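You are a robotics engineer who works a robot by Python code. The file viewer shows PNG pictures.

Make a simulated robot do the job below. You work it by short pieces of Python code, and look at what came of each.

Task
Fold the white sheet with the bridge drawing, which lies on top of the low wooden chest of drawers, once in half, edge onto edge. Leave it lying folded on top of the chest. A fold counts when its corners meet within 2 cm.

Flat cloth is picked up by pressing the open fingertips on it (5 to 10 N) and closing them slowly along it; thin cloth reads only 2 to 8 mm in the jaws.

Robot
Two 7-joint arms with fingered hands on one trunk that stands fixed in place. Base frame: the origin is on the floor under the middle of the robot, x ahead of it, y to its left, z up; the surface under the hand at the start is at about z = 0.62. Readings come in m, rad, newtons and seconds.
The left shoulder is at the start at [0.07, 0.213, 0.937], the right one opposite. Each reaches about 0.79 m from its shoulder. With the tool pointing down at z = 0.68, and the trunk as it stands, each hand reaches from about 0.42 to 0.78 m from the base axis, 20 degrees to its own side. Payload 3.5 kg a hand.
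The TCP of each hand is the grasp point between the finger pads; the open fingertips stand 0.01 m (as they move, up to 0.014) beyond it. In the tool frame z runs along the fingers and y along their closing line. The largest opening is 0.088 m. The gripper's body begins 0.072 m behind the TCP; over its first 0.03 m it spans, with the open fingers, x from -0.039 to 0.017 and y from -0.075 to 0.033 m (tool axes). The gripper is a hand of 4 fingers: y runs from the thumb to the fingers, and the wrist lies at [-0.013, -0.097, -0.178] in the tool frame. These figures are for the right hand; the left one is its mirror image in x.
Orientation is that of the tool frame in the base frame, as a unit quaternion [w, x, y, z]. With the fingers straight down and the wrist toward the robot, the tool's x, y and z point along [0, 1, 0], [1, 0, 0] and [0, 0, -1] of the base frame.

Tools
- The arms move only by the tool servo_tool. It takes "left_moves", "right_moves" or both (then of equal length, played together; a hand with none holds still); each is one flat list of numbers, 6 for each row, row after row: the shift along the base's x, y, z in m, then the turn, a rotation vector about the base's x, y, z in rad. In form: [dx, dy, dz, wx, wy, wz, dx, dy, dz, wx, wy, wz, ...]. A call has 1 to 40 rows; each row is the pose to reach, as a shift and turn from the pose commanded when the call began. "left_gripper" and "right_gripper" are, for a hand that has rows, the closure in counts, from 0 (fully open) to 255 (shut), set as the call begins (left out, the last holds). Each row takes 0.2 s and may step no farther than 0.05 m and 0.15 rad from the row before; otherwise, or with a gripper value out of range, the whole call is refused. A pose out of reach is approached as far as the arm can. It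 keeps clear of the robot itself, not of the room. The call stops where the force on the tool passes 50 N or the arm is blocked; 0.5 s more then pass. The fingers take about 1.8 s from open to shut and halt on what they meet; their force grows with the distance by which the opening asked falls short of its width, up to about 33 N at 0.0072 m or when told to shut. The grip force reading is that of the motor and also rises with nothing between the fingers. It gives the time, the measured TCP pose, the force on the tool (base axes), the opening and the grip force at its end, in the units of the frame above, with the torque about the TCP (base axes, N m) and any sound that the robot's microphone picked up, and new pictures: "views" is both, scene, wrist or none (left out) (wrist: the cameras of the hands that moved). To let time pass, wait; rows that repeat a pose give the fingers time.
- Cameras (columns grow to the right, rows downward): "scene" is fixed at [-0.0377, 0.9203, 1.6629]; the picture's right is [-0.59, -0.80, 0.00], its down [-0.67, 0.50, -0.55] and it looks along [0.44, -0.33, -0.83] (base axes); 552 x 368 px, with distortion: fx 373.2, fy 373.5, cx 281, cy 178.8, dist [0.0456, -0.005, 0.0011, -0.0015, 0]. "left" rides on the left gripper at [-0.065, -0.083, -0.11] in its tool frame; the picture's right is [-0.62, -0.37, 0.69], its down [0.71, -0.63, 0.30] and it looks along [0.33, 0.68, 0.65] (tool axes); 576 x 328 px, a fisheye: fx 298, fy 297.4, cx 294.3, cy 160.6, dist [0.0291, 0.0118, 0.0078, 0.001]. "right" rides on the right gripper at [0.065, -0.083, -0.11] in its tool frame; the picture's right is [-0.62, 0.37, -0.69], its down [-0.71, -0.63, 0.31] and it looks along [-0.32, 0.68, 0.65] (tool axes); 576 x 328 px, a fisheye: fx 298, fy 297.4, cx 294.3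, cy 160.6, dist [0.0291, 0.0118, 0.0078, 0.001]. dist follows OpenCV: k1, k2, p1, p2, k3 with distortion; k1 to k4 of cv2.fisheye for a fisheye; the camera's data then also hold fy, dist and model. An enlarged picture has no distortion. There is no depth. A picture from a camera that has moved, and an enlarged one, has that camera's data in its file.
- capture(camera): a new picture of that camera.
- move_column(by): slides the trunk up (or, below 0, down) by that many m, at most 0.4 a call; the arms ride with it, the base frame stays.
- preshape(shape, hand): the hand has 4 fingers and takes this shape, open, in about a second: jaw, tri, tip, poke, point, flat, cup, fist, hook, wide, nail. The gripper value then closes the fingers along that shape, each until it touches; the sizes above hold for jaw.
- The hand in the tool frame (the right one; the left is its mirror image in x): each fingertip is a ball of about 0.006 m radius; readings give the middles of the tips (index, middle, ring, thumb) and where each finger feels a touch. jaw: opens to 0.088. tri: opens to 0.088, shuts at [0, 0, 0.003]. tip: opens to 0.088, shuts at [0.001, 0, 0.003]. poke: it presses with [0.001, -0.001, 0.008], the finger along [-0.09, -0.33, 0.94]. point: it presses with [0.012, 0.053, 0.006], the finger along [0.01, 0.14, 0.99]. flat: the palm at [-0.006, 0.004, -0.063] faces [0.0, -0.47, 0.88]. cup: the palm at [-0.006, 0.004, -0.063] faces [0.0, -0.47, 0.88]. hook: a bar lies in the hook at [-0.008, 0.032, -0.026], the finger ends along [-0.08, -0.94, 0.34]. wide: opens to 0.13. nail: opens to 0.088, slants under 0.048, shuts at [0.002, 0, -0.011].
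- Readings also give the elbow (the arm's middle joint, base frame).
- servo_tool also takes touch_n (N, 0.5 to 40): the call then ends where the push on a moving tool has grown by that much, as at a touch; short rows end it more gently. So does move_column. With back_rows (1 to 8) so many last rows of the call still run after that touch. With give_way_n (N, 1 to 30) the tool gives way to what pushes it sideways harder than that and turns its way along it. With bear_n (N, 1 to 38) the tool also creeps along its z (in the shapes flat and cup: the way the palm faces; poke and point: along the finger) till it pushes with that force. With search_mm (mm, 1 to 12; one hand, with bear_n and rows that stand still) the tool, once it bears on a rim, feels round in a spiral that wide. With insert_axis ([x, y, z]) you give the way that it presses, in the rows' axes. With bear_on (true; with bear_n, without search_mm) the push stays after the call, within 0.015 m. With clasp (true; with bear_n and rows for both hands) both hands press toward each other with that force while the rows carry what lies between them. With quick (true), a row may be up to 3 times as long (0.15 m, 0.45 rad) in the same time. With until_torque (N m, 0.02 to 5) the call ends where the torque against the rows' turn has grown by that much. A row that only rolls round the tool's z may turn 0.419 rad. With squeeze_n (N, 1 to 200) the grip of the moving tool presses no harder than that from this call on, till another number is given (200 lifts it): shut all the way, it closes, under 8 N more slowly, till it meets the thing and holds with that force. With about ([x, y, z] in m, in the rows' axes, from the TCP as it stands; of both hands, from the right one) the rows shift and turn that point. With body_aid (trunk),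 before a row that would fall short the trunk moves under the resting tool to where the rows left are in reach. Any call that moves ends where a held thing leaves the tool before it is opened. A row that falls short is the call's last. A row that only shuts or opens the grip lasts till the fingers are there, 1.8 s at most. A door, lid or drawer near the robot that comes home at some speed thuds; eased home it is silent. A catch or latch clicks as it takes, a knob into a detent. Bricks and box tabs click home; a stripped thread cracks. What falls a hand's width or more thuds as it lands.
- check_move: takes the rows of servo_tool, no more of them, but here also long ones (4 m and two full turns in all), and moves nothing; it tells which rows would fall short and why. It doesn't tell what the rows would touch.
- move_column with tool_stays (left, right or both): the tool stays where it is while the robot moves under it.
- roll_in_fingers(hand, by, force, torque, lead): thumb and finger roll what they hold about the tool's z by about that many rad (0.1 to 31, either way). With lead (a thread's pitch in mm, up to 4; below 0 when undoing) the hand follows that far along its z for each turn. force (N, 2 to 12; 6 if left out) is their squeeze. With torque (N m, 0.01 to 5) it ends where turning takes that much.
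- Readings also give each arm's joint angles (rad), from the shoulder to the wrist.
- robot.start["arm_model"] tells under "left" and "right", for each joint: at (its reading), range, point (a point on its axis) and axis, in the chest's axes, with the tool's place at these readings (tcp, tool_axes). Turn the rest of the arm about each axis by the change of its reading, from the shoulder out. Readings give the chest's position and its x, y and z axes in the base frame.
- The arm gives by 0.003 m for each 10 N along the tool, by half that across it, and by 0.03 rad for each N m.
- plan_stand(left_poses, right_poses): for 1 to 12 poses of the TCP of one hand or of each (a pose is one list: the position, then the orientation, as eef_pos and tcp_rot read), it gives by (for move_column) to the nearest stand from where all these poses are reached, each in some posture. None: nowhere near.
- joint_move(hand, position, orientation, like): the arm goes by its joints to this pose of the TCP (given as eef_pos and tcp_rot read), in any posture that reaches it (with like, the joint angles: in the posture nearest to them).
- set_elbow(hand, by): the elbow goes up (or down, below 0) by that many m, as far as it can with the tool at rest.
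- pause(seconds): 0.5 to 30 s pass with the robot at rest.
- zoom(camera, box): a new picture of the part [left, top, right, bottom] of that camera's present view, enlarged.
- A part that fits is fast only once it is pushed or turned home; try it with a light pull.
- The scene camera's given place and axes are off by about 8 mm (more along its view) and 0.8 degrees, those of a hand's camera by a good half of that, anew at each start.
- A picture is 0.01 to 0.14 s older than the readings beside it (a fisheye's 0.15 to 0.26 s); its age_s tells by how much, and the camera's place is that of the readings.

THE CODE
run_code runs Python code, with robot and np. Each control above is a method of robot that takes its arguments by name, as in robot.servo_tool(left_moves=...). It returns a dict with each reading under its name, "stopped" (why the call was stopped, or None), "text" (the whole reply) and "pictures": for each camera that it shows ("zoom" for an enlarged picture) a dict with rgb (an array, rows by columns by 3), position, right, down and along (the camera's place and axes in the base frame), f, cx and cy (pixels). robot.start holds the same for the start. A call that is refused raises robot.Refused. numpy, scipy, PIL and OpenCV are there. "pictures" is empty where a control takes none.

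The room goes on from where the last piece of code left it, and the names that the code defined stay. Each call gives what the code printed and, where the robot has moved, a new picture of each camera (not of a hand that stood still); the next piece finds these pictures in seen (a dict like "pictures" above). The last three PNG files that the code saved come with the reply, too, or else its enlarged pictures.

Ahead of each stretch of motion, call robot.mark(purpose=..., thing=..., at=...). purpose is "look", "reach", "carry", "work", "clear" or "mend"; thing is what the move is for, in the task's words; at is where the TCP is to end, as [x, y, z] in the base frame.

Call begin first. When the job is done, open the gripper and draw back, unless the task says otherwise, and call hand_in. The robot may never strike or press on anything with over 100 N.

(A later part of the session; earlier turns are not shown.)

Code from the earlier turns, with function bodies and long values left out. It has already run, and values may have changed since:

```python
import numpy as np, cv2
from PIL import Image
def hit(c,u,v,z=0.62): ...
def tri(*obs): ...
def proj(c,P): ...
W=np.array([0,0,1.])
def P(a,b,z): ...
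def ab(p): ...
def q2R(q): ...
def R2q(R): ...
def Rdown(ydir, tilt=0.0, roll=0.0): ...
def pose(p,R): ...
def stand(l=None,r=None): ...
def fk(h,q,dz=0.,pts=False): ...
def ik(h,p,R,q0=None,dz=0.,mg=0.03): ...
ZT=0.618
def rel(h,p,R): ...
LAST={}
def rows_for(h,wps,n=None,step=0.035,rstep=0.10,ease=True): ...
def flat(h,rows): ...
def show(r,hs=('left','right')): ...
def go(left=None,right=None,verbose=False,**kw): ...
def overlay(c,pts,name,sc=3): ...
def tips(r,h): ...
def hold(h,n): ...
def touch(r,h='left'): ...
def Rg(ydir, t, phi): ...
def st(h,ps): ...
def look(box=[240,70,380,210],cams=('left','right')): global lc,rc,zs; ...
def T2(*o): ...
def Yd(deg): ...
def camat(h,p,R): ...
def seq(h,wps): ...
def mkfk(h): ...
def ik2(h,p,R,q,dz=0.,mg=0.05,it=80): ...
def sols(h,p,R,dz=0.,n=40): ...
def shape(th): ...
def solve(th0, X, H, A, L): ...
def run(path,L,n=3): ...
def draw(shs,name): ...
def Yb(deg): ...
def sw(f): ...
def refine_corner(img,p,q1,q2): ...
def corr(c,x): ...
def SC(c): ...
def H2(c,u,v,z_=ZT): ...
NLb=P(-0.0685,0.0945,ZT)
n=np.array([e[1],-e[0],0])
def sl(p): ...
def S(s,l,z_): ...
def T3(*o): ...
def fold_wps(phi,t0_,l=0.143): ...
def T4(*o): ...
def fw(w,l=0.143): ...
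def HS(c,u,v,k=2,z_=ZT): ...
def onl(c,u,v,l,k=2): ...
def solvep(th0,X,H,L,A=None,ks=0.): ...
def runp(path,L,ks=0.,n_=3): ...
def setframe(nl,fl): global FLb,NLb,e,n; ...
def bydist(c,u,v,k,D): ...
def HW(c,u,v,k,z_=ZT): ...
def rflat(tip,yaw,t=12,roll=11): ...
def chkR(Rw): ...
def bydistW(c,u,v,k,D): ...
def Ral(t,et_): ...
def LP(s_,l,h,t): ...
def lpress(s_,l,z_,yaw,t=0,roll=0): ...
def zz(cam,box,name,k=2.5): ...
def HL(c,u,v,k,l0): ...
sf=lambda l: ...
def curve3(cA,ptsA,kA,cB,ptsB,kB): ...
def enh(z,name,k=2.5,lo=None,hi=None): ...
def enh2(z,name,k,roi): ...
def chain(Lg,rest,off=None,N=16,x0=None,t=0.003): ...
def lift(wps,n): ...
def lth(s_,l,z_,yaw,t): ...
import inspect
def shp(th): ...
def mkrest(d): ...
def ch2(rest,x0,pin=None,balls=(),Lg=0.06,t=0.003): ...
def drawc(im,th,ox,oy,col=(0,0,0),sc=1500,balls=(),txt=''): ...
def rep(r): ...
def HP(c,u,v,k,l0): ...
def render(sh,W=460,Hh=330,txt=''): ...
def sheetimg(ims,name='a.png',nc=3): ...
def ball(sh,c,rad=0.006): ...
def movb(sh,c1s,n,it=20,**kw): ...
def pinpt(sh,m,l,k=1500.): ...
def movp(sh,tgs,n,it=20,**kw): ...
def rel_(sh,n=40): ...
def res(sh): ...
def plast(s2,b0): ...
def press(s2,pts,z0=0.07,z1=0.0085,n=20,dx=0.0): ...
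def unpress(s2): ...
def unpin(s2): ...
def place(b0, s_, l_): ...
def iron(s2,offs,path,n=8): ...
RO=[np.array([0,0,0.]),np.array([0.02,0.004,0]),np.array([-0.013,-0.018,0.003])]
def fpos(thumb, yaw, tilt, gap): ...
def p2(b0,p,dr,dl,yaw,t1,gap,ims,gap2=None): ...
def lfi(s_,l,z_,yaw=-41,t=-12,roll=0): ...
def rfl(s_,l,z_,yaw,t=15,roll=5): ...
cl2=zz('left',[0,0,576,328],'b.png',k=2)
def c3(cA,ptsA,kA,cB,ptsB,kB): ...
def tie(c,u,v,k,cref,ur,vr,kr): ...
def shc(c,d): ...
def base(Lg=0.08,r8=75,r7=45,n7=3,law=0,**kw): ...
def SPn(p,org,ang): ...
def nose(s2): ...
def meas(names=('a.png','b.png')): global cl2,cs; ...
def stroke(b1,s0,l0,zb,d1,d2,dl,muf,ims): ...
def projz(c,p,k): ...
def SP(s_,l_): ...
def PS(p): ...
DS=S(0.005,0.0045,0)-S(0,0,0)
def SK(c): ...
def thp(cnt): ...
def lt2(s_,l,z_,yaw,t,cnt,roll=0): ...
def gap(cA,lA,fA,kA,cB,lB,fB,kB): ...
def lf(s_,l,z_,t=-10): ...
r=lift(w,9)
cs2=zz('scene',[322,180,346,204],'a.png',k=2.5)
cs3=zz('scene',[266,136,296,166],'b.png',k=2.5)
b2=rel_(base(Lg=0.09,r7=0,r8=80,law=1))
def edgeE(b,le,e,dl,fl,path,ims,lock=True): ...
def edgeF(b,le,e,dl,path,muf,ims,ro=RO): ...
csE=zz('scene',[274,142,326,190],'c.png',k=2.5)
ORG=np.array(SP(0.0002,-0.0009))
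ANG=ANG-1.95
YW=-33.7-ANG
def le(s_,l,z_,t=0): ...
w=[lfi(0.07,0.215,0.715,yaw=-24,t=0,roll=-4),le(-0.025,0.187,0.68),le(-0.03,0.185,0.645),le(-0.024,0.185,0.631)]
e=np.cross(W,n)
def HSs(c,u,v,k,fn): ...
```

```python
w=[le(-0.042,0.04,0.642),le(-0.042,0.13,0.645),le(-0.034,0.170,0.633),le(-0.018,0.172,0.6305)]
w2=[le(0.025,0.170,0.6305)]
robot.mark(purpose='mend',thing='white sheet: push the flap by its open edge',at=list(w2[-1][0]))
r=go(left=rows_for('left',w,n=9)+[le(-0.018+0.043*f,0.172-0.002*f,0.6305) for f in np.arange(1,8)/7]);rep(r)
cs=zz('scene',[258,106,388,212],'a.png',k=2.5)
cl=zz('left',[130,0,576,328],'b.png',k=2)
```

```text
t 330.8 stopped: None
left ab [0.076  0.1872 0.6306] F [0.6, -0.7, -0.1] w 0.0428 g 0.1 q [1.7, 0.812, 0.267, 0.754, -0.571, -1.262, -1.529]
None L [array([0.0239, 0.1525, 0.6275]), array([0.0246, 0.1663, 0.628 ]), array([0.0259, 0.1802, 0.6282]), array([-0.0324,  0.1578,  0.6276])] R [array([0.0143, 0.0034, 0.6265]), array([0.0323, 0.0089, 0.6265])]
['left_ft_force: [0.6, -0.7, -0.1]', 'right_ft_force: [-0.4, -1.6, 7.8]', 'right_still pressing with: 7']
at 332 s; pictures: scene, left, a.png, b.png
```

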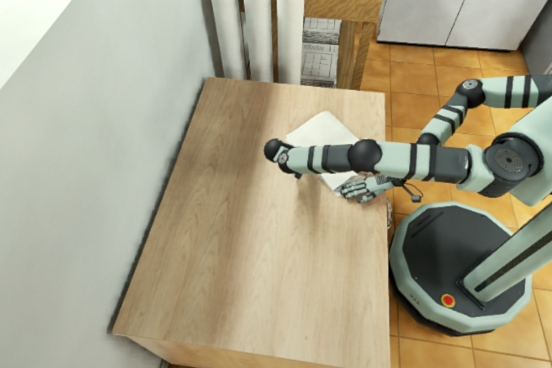

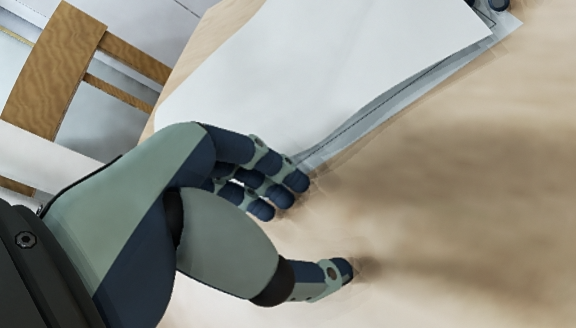

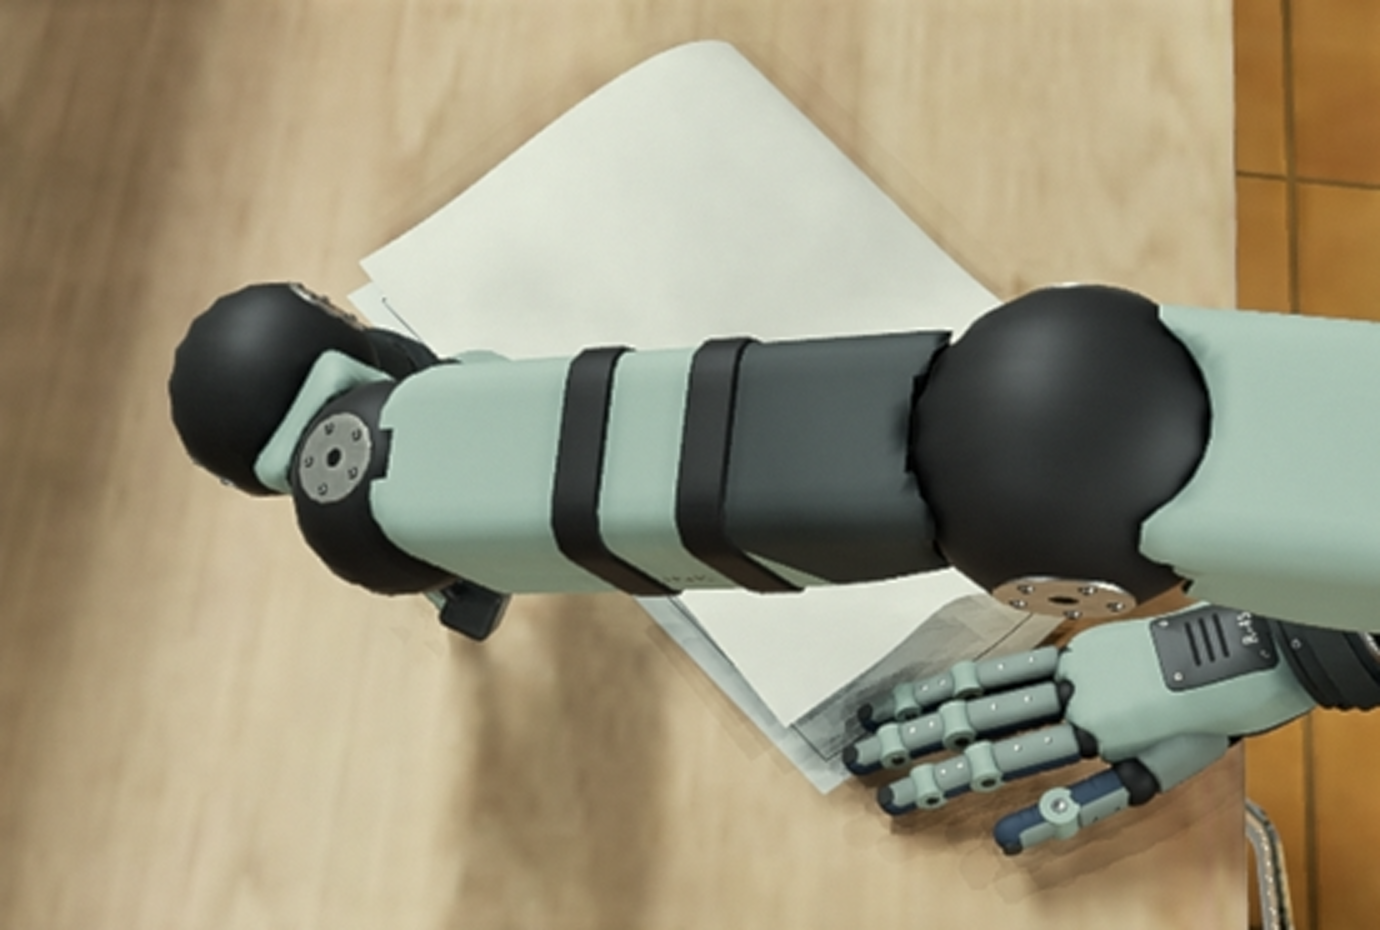

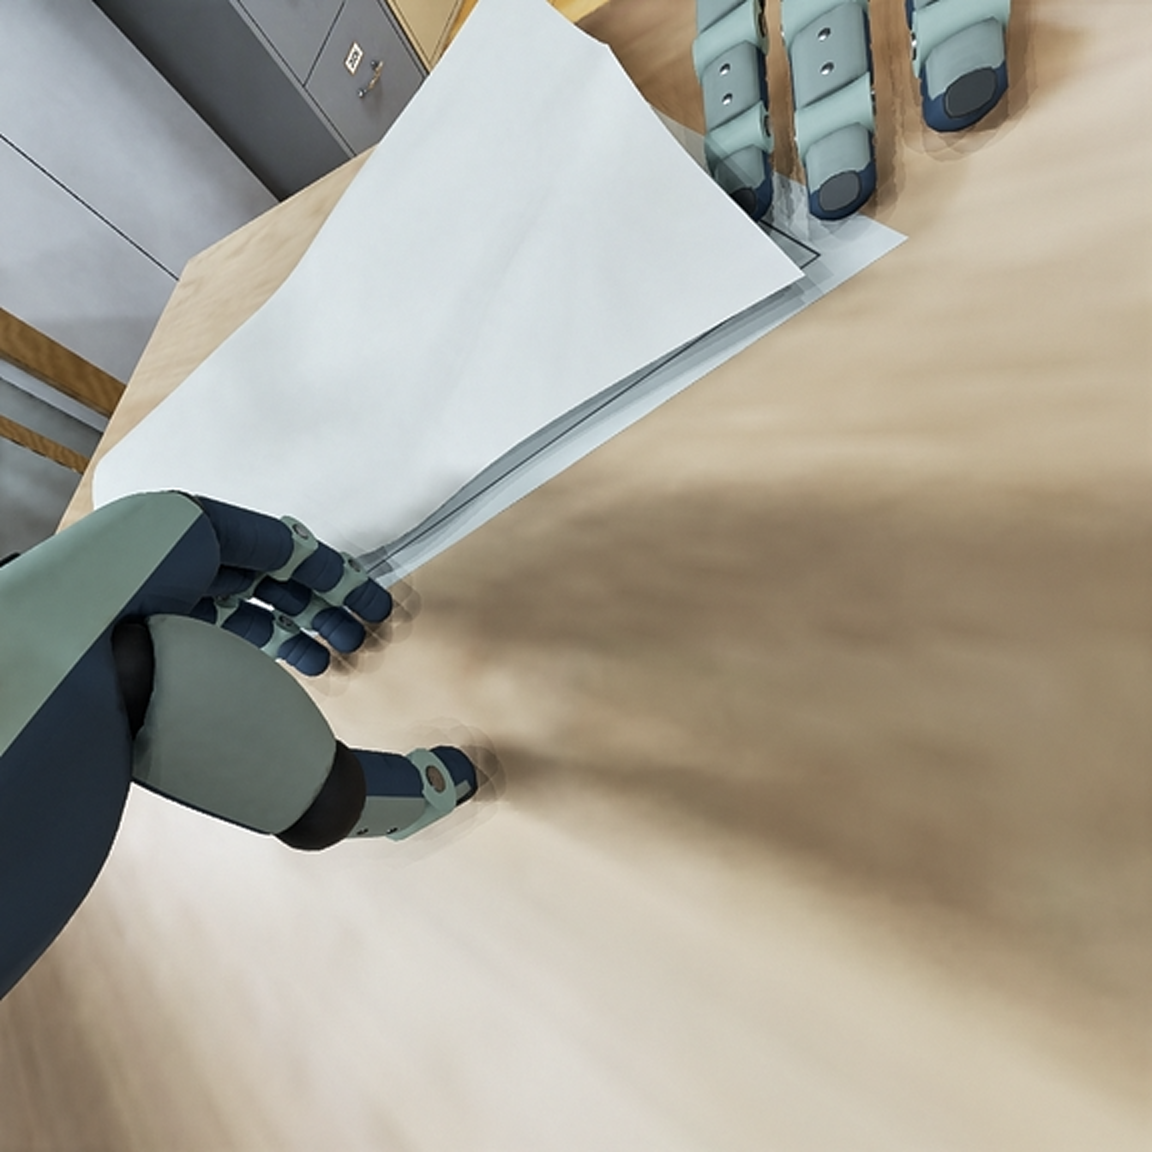

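```python
import inspect
meas()
```

```text
at 333 s; pictures: a.png, b.png
```

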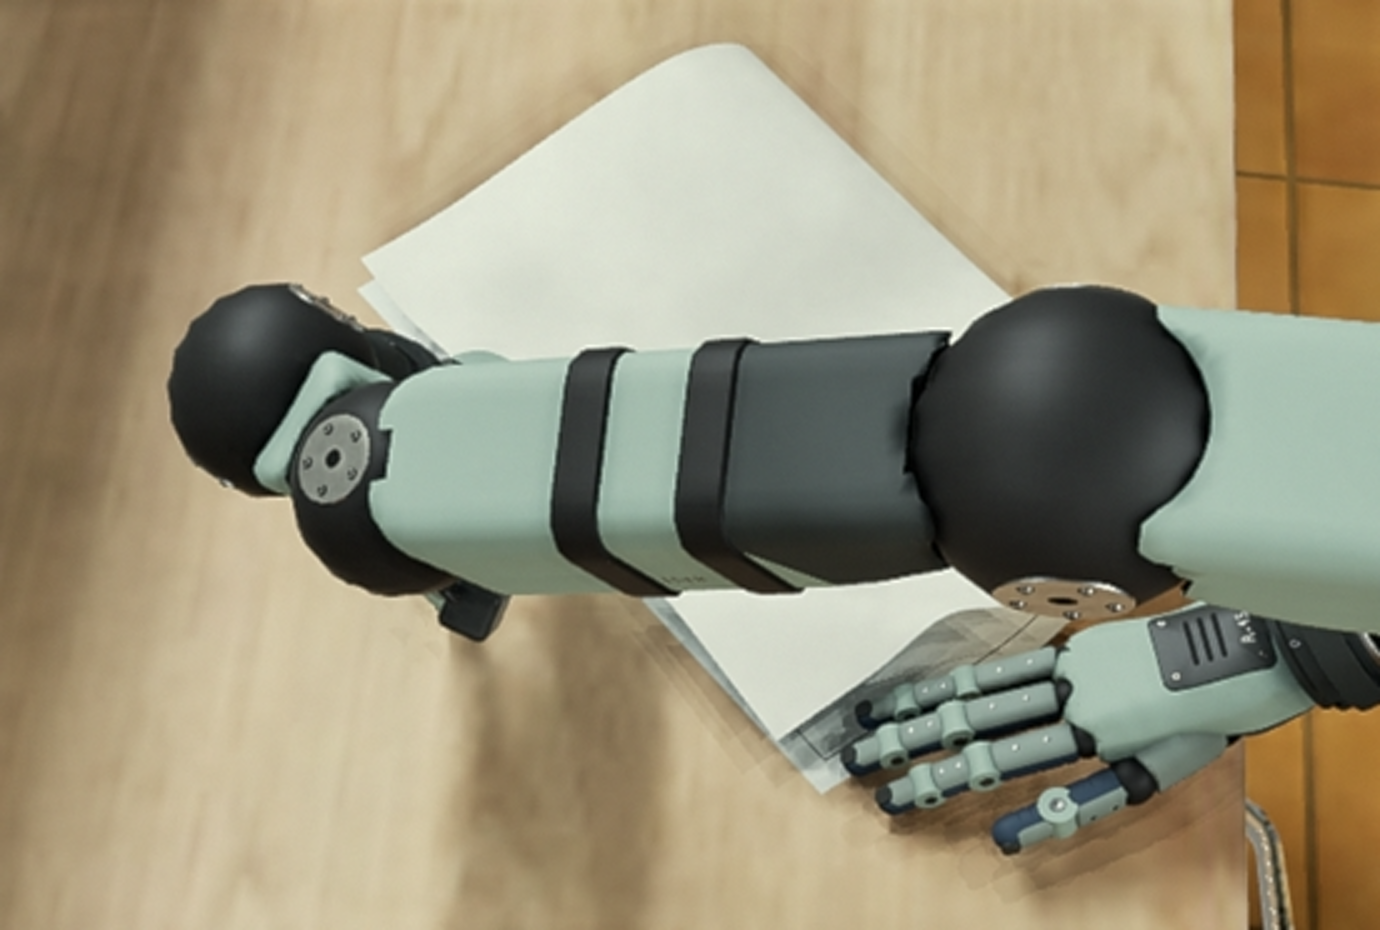

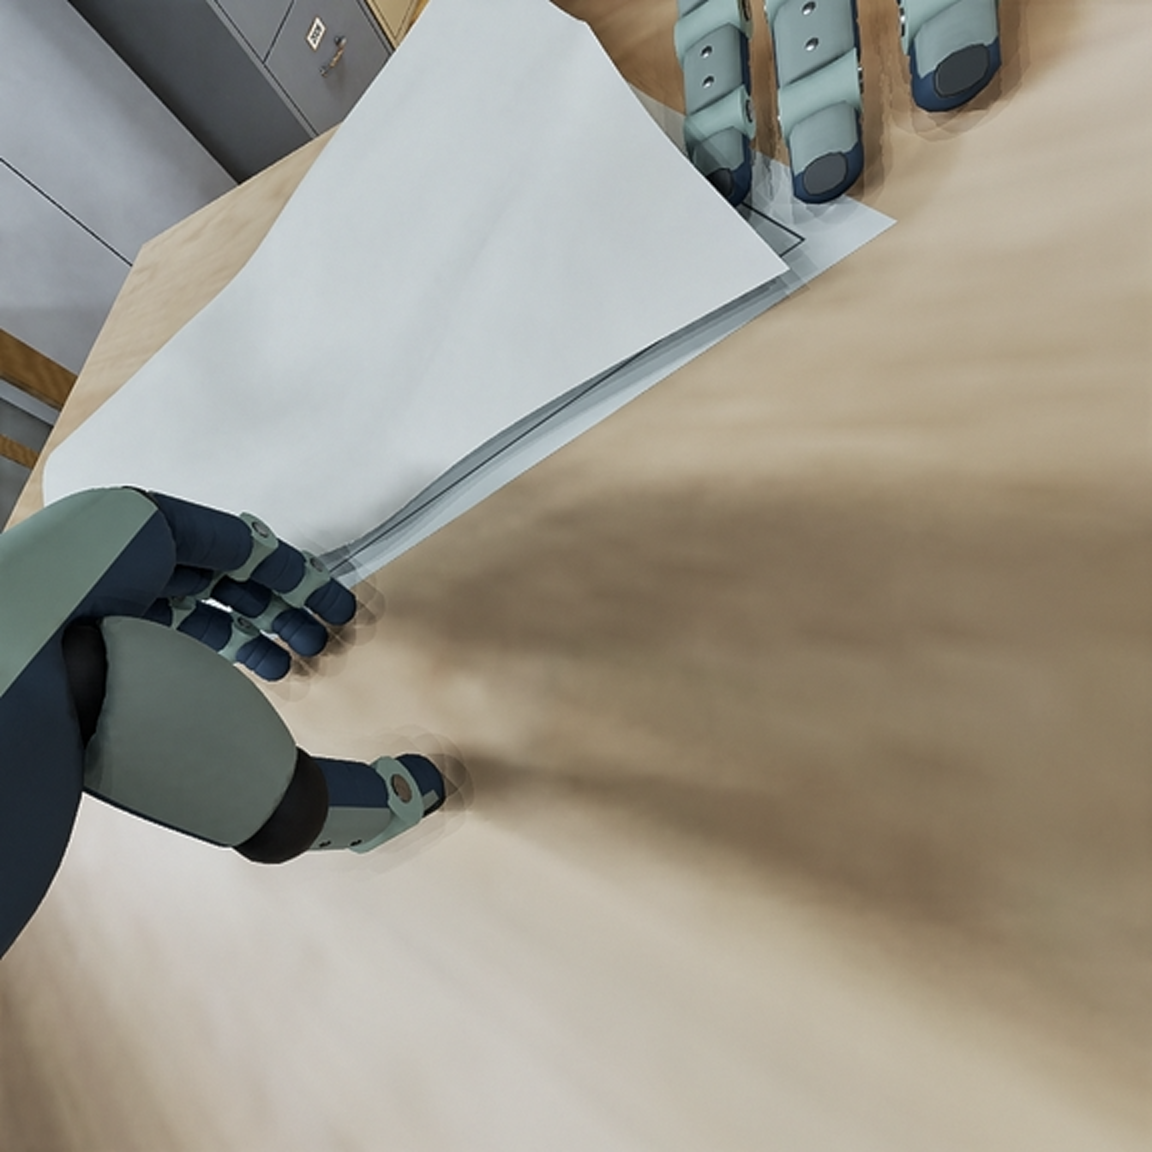

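```python
c=SK(cs)
LN=HS(c,823,794,2.5);LF=HS(c,357,291,2.5)
print('LN',LN,'LF',LF,np.linalg.norm(LF-LN),np.degrees(np.arctan2(LF[0]-LN[0],LF[1]-LN[1])))
print('left cam LN',HS(cl2,896,221,2), 'edge pts',HS(cl2,360,584,2),HS(cl2,600,418,2))
gap(c,(823,794),(778,740),2.5,cl2,(896,221),(789,271),2)
print('flap far',HS(c,361,260,2.5))
print(ORG,ANG,YW)
rep(LAST)
print(LAST['text'])
full=robot.capture(camera='scene')['pictures']['scene']
Image.fromarray(cv2.resize(full['rgb'],None,fx=2.5,fy=2.5,interpolation=cv2.INTER_CUBIC)).save('a.png')
rr=robot.capture(camera='right')['pictures']['right']
Image.fromarray(cv2.resize(rr['rgb'],None,fx=2.5,fy=2.5,interpolation=cv2.INTER_CUBIC)).save('b.png')
rl=robot.capture(camera='left')['pictures']['left']
Image.fromarray(cv2.resize(rl['rgb'],None,fx=2.5,fy=2.5,interpolation=cv2.INTER_CUBIC)).save('c.png')
```

```text
LN [0.0447 0.0077 0.618 ] LF [0.1139 0.2954 0.618 ] 0.2958686611391858 13.52308939492994
left cam LN [0.0372 0.0078 0.618 ] edge pts [0.0701 0.1493 0.618 ] [0.0527 0.0705 0.618 ]
lower [0.0013 0.0053 0.618 ] flap [0.002  0.0283 0.6303] offset [0.0007 0.023  0.0123] 3D 0.0261 xy 0.023 [0.0002, 0.0002] tie [ 0.0015 -0.0074 -0.    ]
flap far [0.1276 0.305  0.618 ]
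[0.0434 0.0024] -0.050000000000000044 -33.650000000000006
None L [array([0.0239, 0.1525, 0.6275]), array([0.0246, 0.1663, 0.628 ]), array([0.0259, 0.1802, 0.6282]), array([-0.0324,  0.1578,  0.6276])] R [array([0.0143, 0.0034, 0.6265]), array([0.0323, 0.0089, 0.6265])]
['left_ft_force: [0.6, -0.7, -0.1]', 'right_ft_force: [-0.4, -1.6, 7.8]', 'right_still pressing with: 7']
time: 330.8
left_eef_pos: [0.51, 0.4283, 0.6306]
left_tcp_rot: [0.007, 0.994, 0.104, -0.039]
left_ft_force: [0.6, -0.7, -0.1]
left_wrist_torque: [-0.01, 0.01, -0.01]
left_width: 0.0428
left_grasp_force: 0.1
left_shape: jaw
left_fingertips: [[-0.0049, 0.0266, 0.0037], [0.0088, 0.0273, 0.0021], [0.0227, 0.0285, 0.0008], [0.0, -0.0297, 0.0028]]
left_joint angles: [1.7, 0.812, 0.267, 0.754, -0.571, -1.262, -1.529]
left_elbow: [0.2816, 0.4218, 0.9382]
right_eef_pos: [0.3064, 0.3167, 0.5875]
right_tcp_rot: [0.002, 0.288, 0.949, 0.131]
right_ft_force: [-0.4, -1.6, 7.8]
right_still pressing with: 7
right_wrist_torque: [0.51, -0.46, -0.06]
right_width: 0.0804
right_grasp_force: 0.1
right_shape: flat
right_fingertips: [[0.0107, 0.0808, -0.0207], [-0.0102, 0.0902, -0.0178], [-0.0269, 0.0821, -0.0212], [0.0339, 0.0471, -0.0403]]
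right_joint angles: [1.182, -0.368, 1.271, 1.415, 0.412, 0.794, -1.274]
right_elbow: [0.313, -0.0819, 0.8267]
left joints allow a turn about the tool's z of: [0.349, -3.491]
trunk travel left (down, up): [-0.5, 0.34]
chest position: [0.0022, 0.0021, 0.9364]
chest axes: [[1.0, -0.0001, -0.0024], [0.0001, 1.0, -0.0017], [0.0024, 0.0017, 1.0]]
at 333 s; pictures: a.png, b.png, c.png
```

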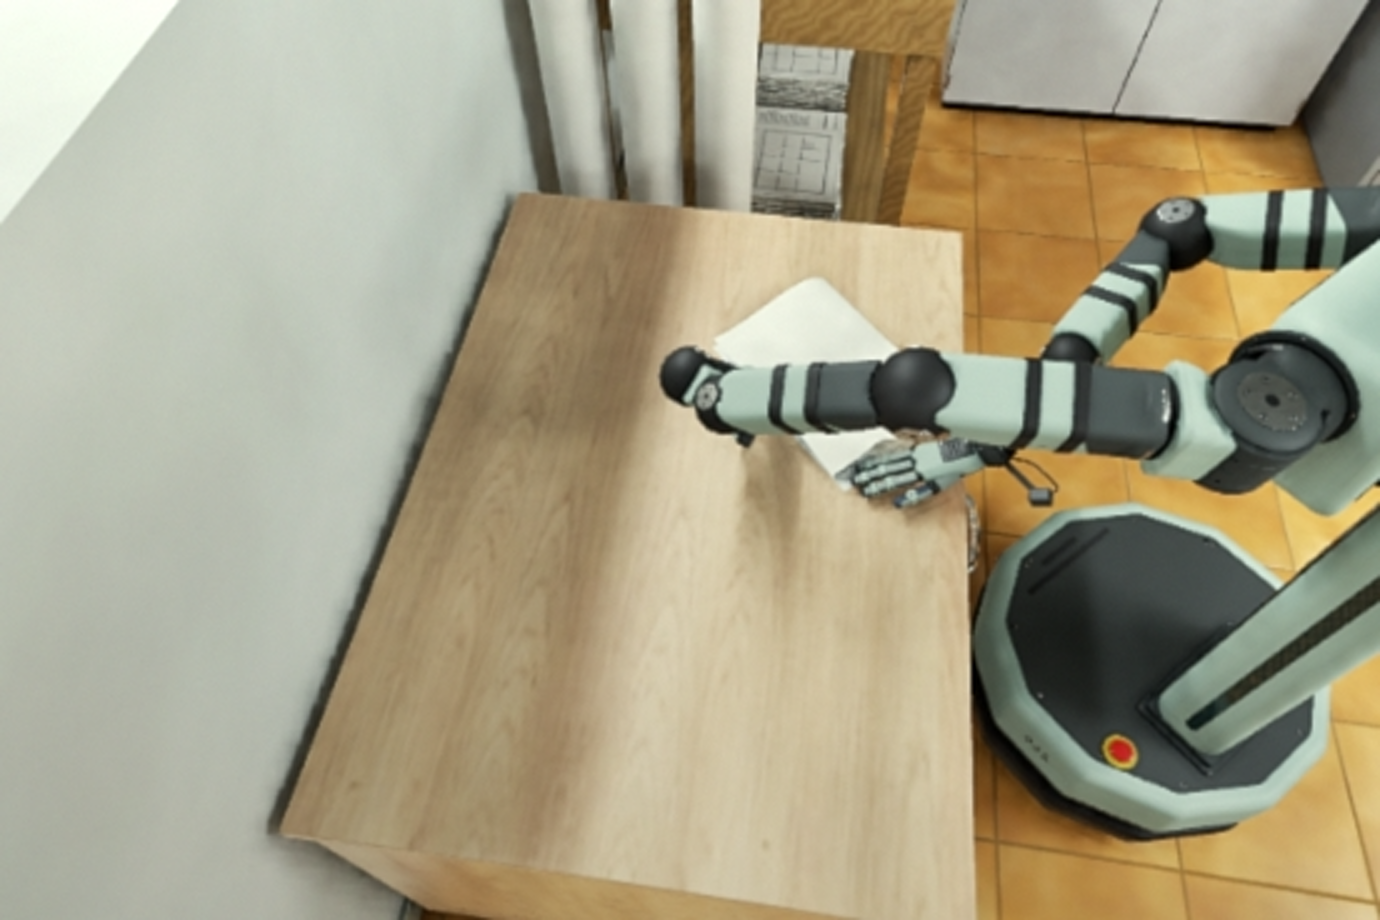

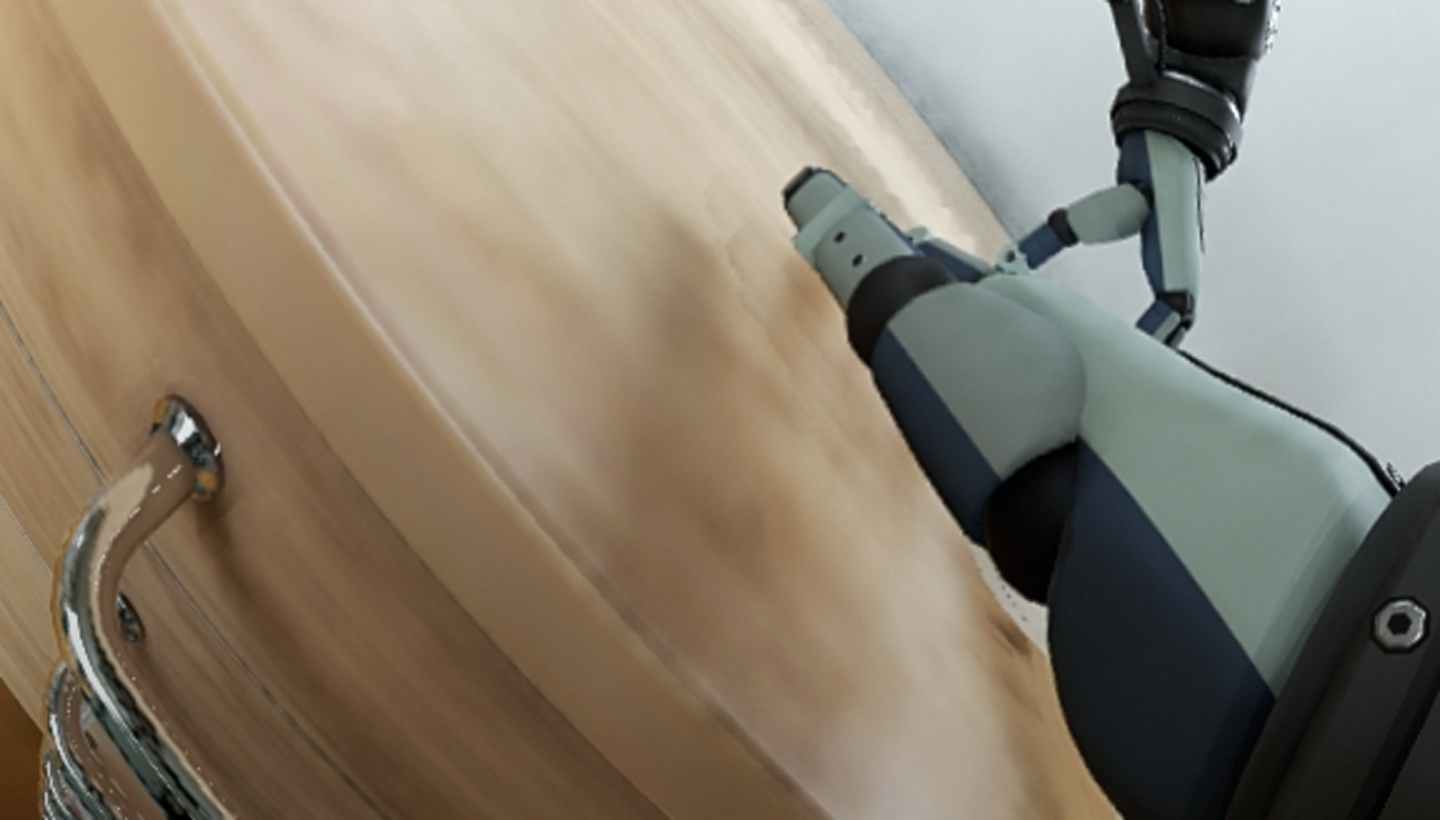

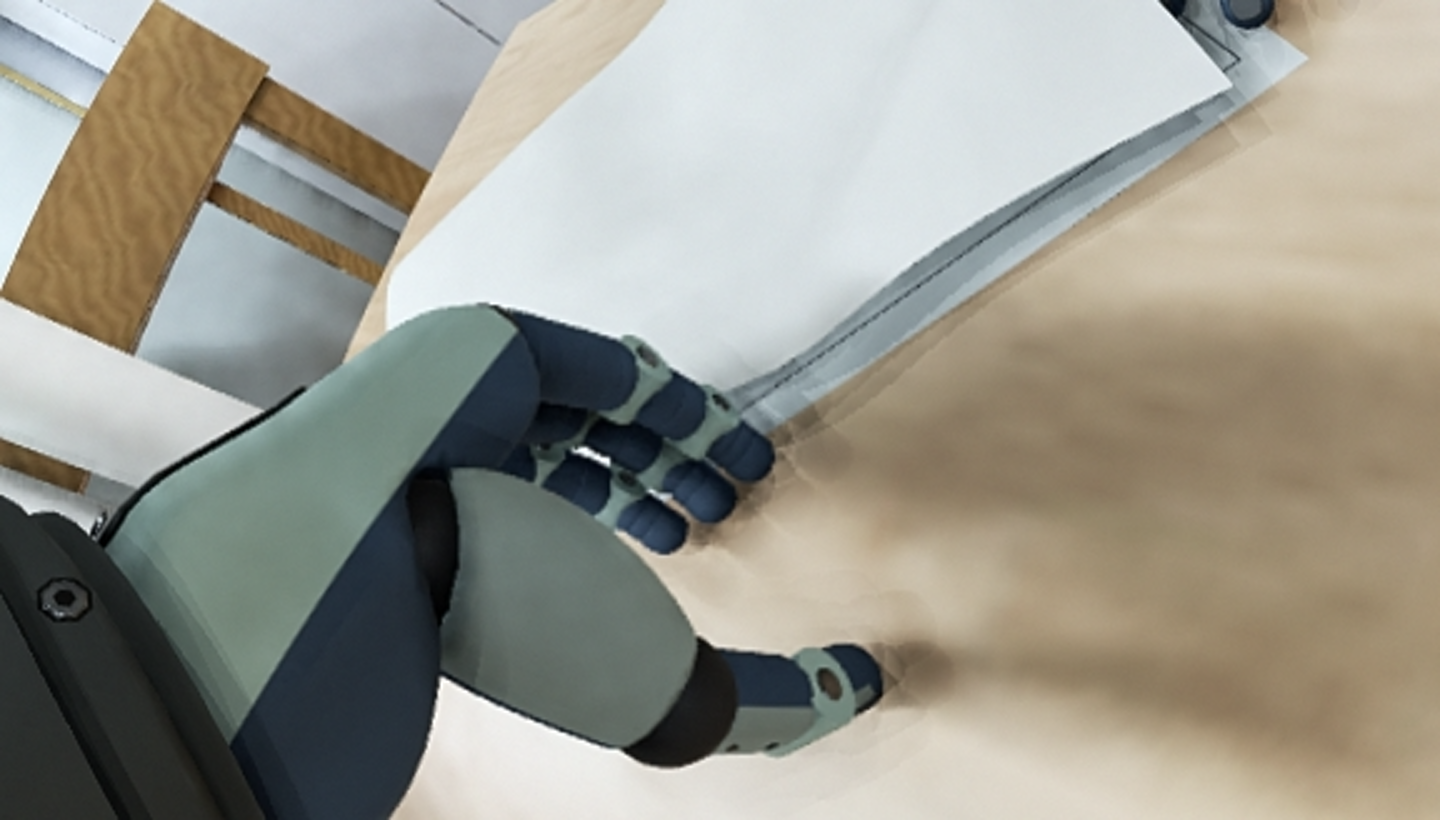

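```python
import linecache
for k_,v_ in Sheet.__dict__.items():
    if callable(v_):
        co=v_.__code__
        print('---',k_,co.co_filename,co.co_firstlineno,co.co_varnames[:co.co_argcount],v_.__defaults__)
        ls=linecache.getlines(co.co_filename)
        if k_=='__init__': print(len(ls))
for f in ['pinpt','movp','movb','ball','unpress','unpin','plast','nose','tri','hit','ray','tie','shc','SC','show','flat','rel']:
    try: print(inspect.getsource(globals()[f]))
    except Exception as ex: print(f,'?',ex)
print({k_:(v_.shape if hasattr(v_,'shape') else v_) for k_,v_ in b2.__dict__.items()})
print(RO, res(b2))
```

```text
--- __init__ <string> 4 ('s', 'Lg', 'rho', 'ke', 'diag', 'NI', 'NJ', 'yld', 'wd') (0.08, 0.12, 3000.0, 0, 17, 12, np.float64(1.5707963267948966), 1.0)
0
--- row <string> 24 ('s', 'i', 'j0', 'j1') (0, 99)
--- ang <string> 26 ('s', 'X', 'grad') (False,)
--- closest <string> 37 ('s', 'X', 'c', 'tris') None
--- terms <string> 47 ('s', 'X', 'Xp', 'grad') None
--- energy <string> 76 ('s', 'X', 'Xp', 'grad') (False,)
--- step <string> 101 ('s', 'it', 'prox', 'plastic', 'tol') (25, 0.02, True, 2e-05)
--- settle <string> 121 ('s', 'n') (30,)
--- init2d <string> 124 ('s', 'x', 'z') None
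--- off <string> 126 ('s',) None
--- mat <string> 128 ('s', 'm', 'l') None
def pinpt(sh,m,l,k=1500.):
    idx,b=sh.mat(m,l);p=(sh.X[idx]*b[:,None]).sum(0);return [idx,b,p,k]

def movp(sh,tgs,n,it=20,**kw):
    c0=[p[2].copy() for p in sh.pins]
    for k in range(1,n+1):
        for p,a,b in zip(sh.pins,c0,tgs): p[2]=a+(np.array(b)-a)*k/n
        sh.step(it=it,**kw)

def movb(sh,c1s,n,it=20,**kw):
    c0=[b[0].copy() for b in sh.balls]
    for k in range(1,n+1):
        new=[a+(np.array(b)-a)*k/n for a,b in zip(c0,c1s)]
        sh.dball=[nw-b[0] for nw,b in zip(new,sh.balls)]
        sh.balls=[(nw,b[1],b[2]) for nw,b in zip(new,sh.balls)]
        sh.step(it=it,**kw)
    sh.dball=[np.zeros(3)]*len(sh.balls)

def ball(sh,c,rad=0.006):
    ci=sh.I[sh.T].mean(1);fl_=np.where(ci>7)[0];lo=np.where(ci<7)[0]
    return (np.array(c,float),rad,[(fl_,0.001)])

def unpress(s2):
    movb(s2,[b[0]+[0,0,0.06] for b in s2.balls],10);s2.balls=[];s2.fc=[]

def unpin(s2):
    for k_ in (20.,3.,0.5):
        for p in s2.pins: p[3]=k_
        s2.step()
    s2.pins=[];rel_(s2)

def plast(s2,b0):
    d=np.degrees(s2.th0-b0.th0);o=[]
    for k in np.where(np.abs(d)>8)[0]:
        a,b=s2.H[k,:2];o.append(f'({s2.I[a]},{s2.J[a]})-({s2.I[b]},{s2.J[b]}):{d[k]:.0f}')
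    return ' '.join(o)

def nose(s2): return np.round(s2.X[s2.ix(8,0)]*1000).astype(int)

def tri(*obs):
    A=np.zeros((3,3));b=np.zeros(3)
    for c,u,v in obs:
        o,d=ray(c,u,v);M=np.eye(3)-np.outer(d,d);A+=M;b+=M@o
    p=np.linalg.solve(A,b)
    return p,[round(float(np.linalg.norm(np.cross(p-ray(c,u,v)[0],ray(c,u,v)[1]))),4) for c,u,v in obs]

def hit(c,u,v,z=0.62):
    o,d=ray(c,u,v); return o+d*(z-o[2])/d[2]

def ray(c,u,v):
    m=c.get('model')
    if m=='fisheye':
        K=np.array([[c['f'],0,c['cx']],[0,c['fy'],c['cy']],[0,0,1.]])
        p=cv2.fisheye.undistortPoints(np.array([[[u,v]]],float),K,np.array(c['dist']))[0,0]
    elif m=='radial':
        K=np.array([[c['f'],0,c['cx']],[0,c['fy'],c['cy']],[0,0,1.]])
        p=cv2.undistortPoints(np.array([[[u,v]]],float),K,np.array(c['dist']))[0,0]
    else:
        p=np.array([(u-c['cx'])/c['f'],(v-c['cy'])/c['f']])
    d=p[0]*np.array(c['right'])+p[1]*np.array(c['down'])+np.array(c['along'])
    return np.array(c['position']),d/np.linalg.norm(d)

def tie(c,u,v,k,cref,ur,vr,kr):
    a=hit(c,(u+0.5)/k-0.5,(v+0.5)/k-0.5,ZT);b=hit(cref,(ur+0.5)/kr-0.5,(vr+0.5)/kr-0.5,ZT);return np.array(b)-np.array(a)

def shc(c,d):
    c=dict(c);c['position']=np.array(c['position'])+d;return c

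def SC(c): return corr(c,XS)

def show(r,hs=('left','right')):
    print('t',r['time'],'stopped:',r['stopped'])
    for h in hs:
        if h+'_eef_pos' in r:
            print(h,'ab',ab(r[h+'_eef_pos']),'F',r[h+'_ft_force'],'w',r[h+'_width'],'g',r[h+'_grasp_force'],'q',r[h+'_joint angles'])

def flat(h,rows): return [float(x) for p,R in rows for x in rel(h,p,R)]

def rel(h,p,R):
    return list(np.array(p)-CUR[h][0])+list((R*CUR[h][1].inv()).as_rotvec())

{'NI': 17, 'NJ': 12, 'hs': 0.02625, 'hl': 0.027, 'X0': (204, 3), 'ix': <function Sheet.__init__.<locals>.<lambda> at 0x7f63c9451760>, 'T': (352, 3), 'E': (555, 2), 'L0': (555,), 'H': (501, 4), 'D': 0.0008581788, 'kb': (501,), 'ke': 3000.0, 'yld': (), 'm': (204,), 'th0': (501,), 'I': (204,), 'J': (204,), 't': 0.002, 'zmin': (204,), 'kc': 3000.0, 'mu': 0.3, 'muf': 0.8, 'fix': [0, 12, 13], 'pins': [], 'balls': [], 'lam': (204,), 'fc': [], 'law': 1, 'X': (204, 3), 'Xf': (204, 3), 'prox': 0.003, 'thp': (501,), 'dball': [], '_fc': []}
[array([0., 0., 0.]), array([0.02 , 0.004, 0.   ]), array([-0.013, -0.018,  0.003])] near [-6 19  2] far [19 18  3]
at 333 s; pictures: none, as the robot has not moved
```

```python
import copy,time
t0=time.time();ims=[]
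print(np.round(np.degrees(b2.th0[b2.row(8)])),np.round(np.degrees(b2.th0[b2.row(7)])),np.round(np.degrees(b2.th0[b2.row(9)])))
print('weight',b2.m.sum())
ST={}
for le_ in (0.03,0.15):
    s2=copy.deepcopy(b2);s2.mu=0.1;s2.fix=[s2.ix(0,0),s2.ix(0,11),s2.ix(1,1),s2.ix(0,6)];s2.Xf=s2.X.copy()
    s2.pins=[pinpt(s2,0.2099,le_)];p0=s2.pins[0][2].copy();print(le_,p0)
    for ds in (0.004,0.008,0.016,0.03,0.045,0.06):
        movp(s2,[[p0[0]+ds,p0[1]-0.3*ds*(le_<0.1),0.006]],4);s2.settle(4,prox=0.003)
        idx,bb,p,k_=s2.pins[0];F=k_*(p-(s2.X[idx]*bb[:,None]).sum(0))
        print(ds,np.round(F,3),res(s2),round(s2.X[:,2].max(),3),round(time.time()-t0))
        if ds in(0.008,0.03,0.06): ims.append(render(s2,txt=f'{le_} {ds} '+res(s2)))
    ST[le_]=s2
sheetimg(ims)
```

```text
[80. 80. 80. 80. 80. 80. 80. 80. 80. 80. 80.] [0. 0. 0. 0. 0. 0. 0. 0. 0. 0. 0.] [0. 0. 0. 0. 0. 0. 0. 0. 0. 0. 0.]
weight 0.0149688
0.03 [-0.0037  0.0489  0.002 ]
0.004 [0.014 0.003 0.01 ] near [-3 18  7] far [22 17  5] 0.042 0
0.008 [0.023 0.005 0.013] near [ 2 17  7] far [25 15  6] 0.044 0
0.016 [0.029 0.004 0.015] near [10 14  5] far [28 13 16] 0.049 1
0.03 [0.032 0.001 0.015] near [26 10  3] far [30  9 26] 0.056 1
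0.045 [ 0.033 -0.003  0.016] near [43  6  2] far [32  4 30] 0.062 1
0.06 [ 0.035 -0.007  0.015] near [60  1  2] far [32 -2 30] 0.069 2
0.15 [0.0066 0.1684 0.002 ]
0.004 [ 0.01  -0.003  0.009] near [-2 19  2] far [23 18 11] 0.044 2
0.008 [ 0.017 -0.005  0.009] near [ 1 19  2] far [26 18 15] 0.048 2
0.016 [ 0.027 -0.009  0.008] near [ 8 19  2] far [33 17 20] 0.054 2
0.03 [ 0.038 -0.012  0.007] near [19 20  2] far [45 17 24] 0.063 3
0.045 [ 0.046 -0.012  0.004] near [31 20  2] far [58 17 27] 0.072 3
0.06 [ 0.053 -0.012 -0.   ] near [42 20  2] far [72 17 27] 0.078 3
at 333 s; pictures: a.png
```

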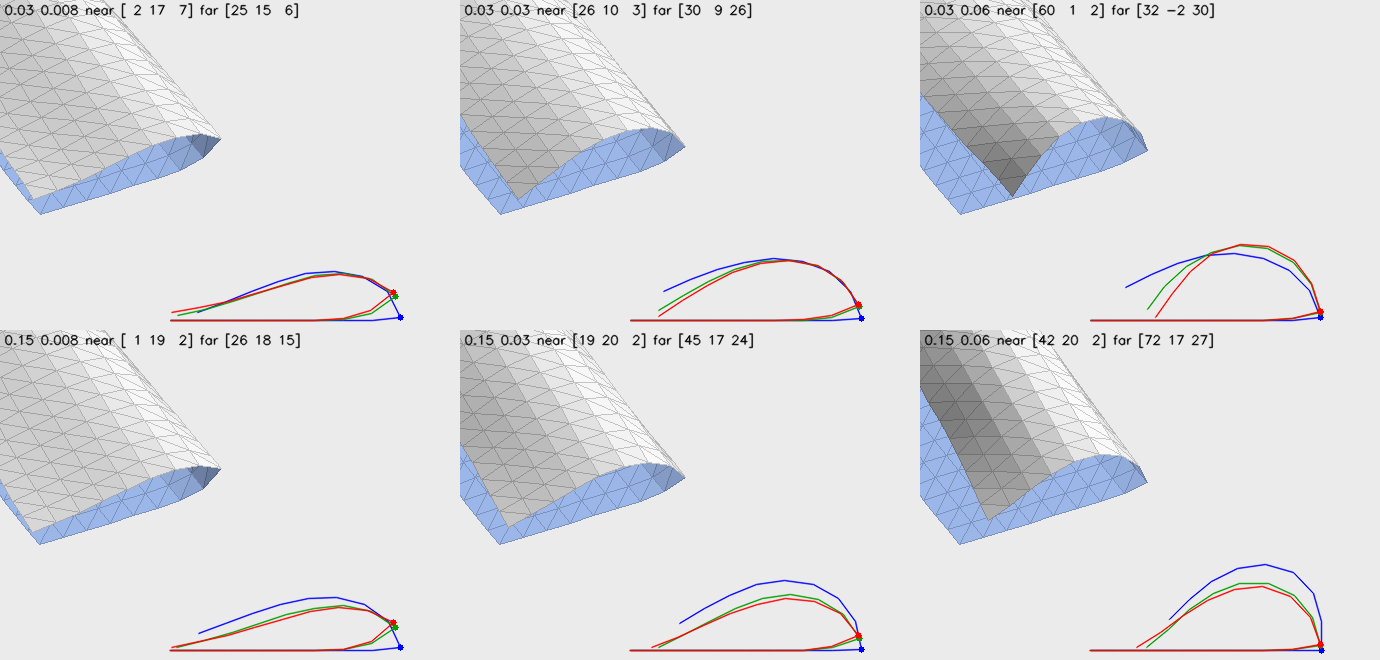

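```python
z1=zz('left',[230,110,350,230],'a.png',k=2)
z2=zz('left',[420,0,540,80],'b.png',k=2)
z3=zz('scene',[316,168,376,204],'c.png',k=2)
print(z1['rgb'].shape,z2['rgb'].shape,z3['rgb'].shape)
print(PS(sl(z1['position'])))
```

```text
(576, 576, 3) (576, 576, 3) (372, 552, 3)
[-0.0871  0.1022  0.7461]
at 333 s; pictures: a.png, b.png, c.png
```

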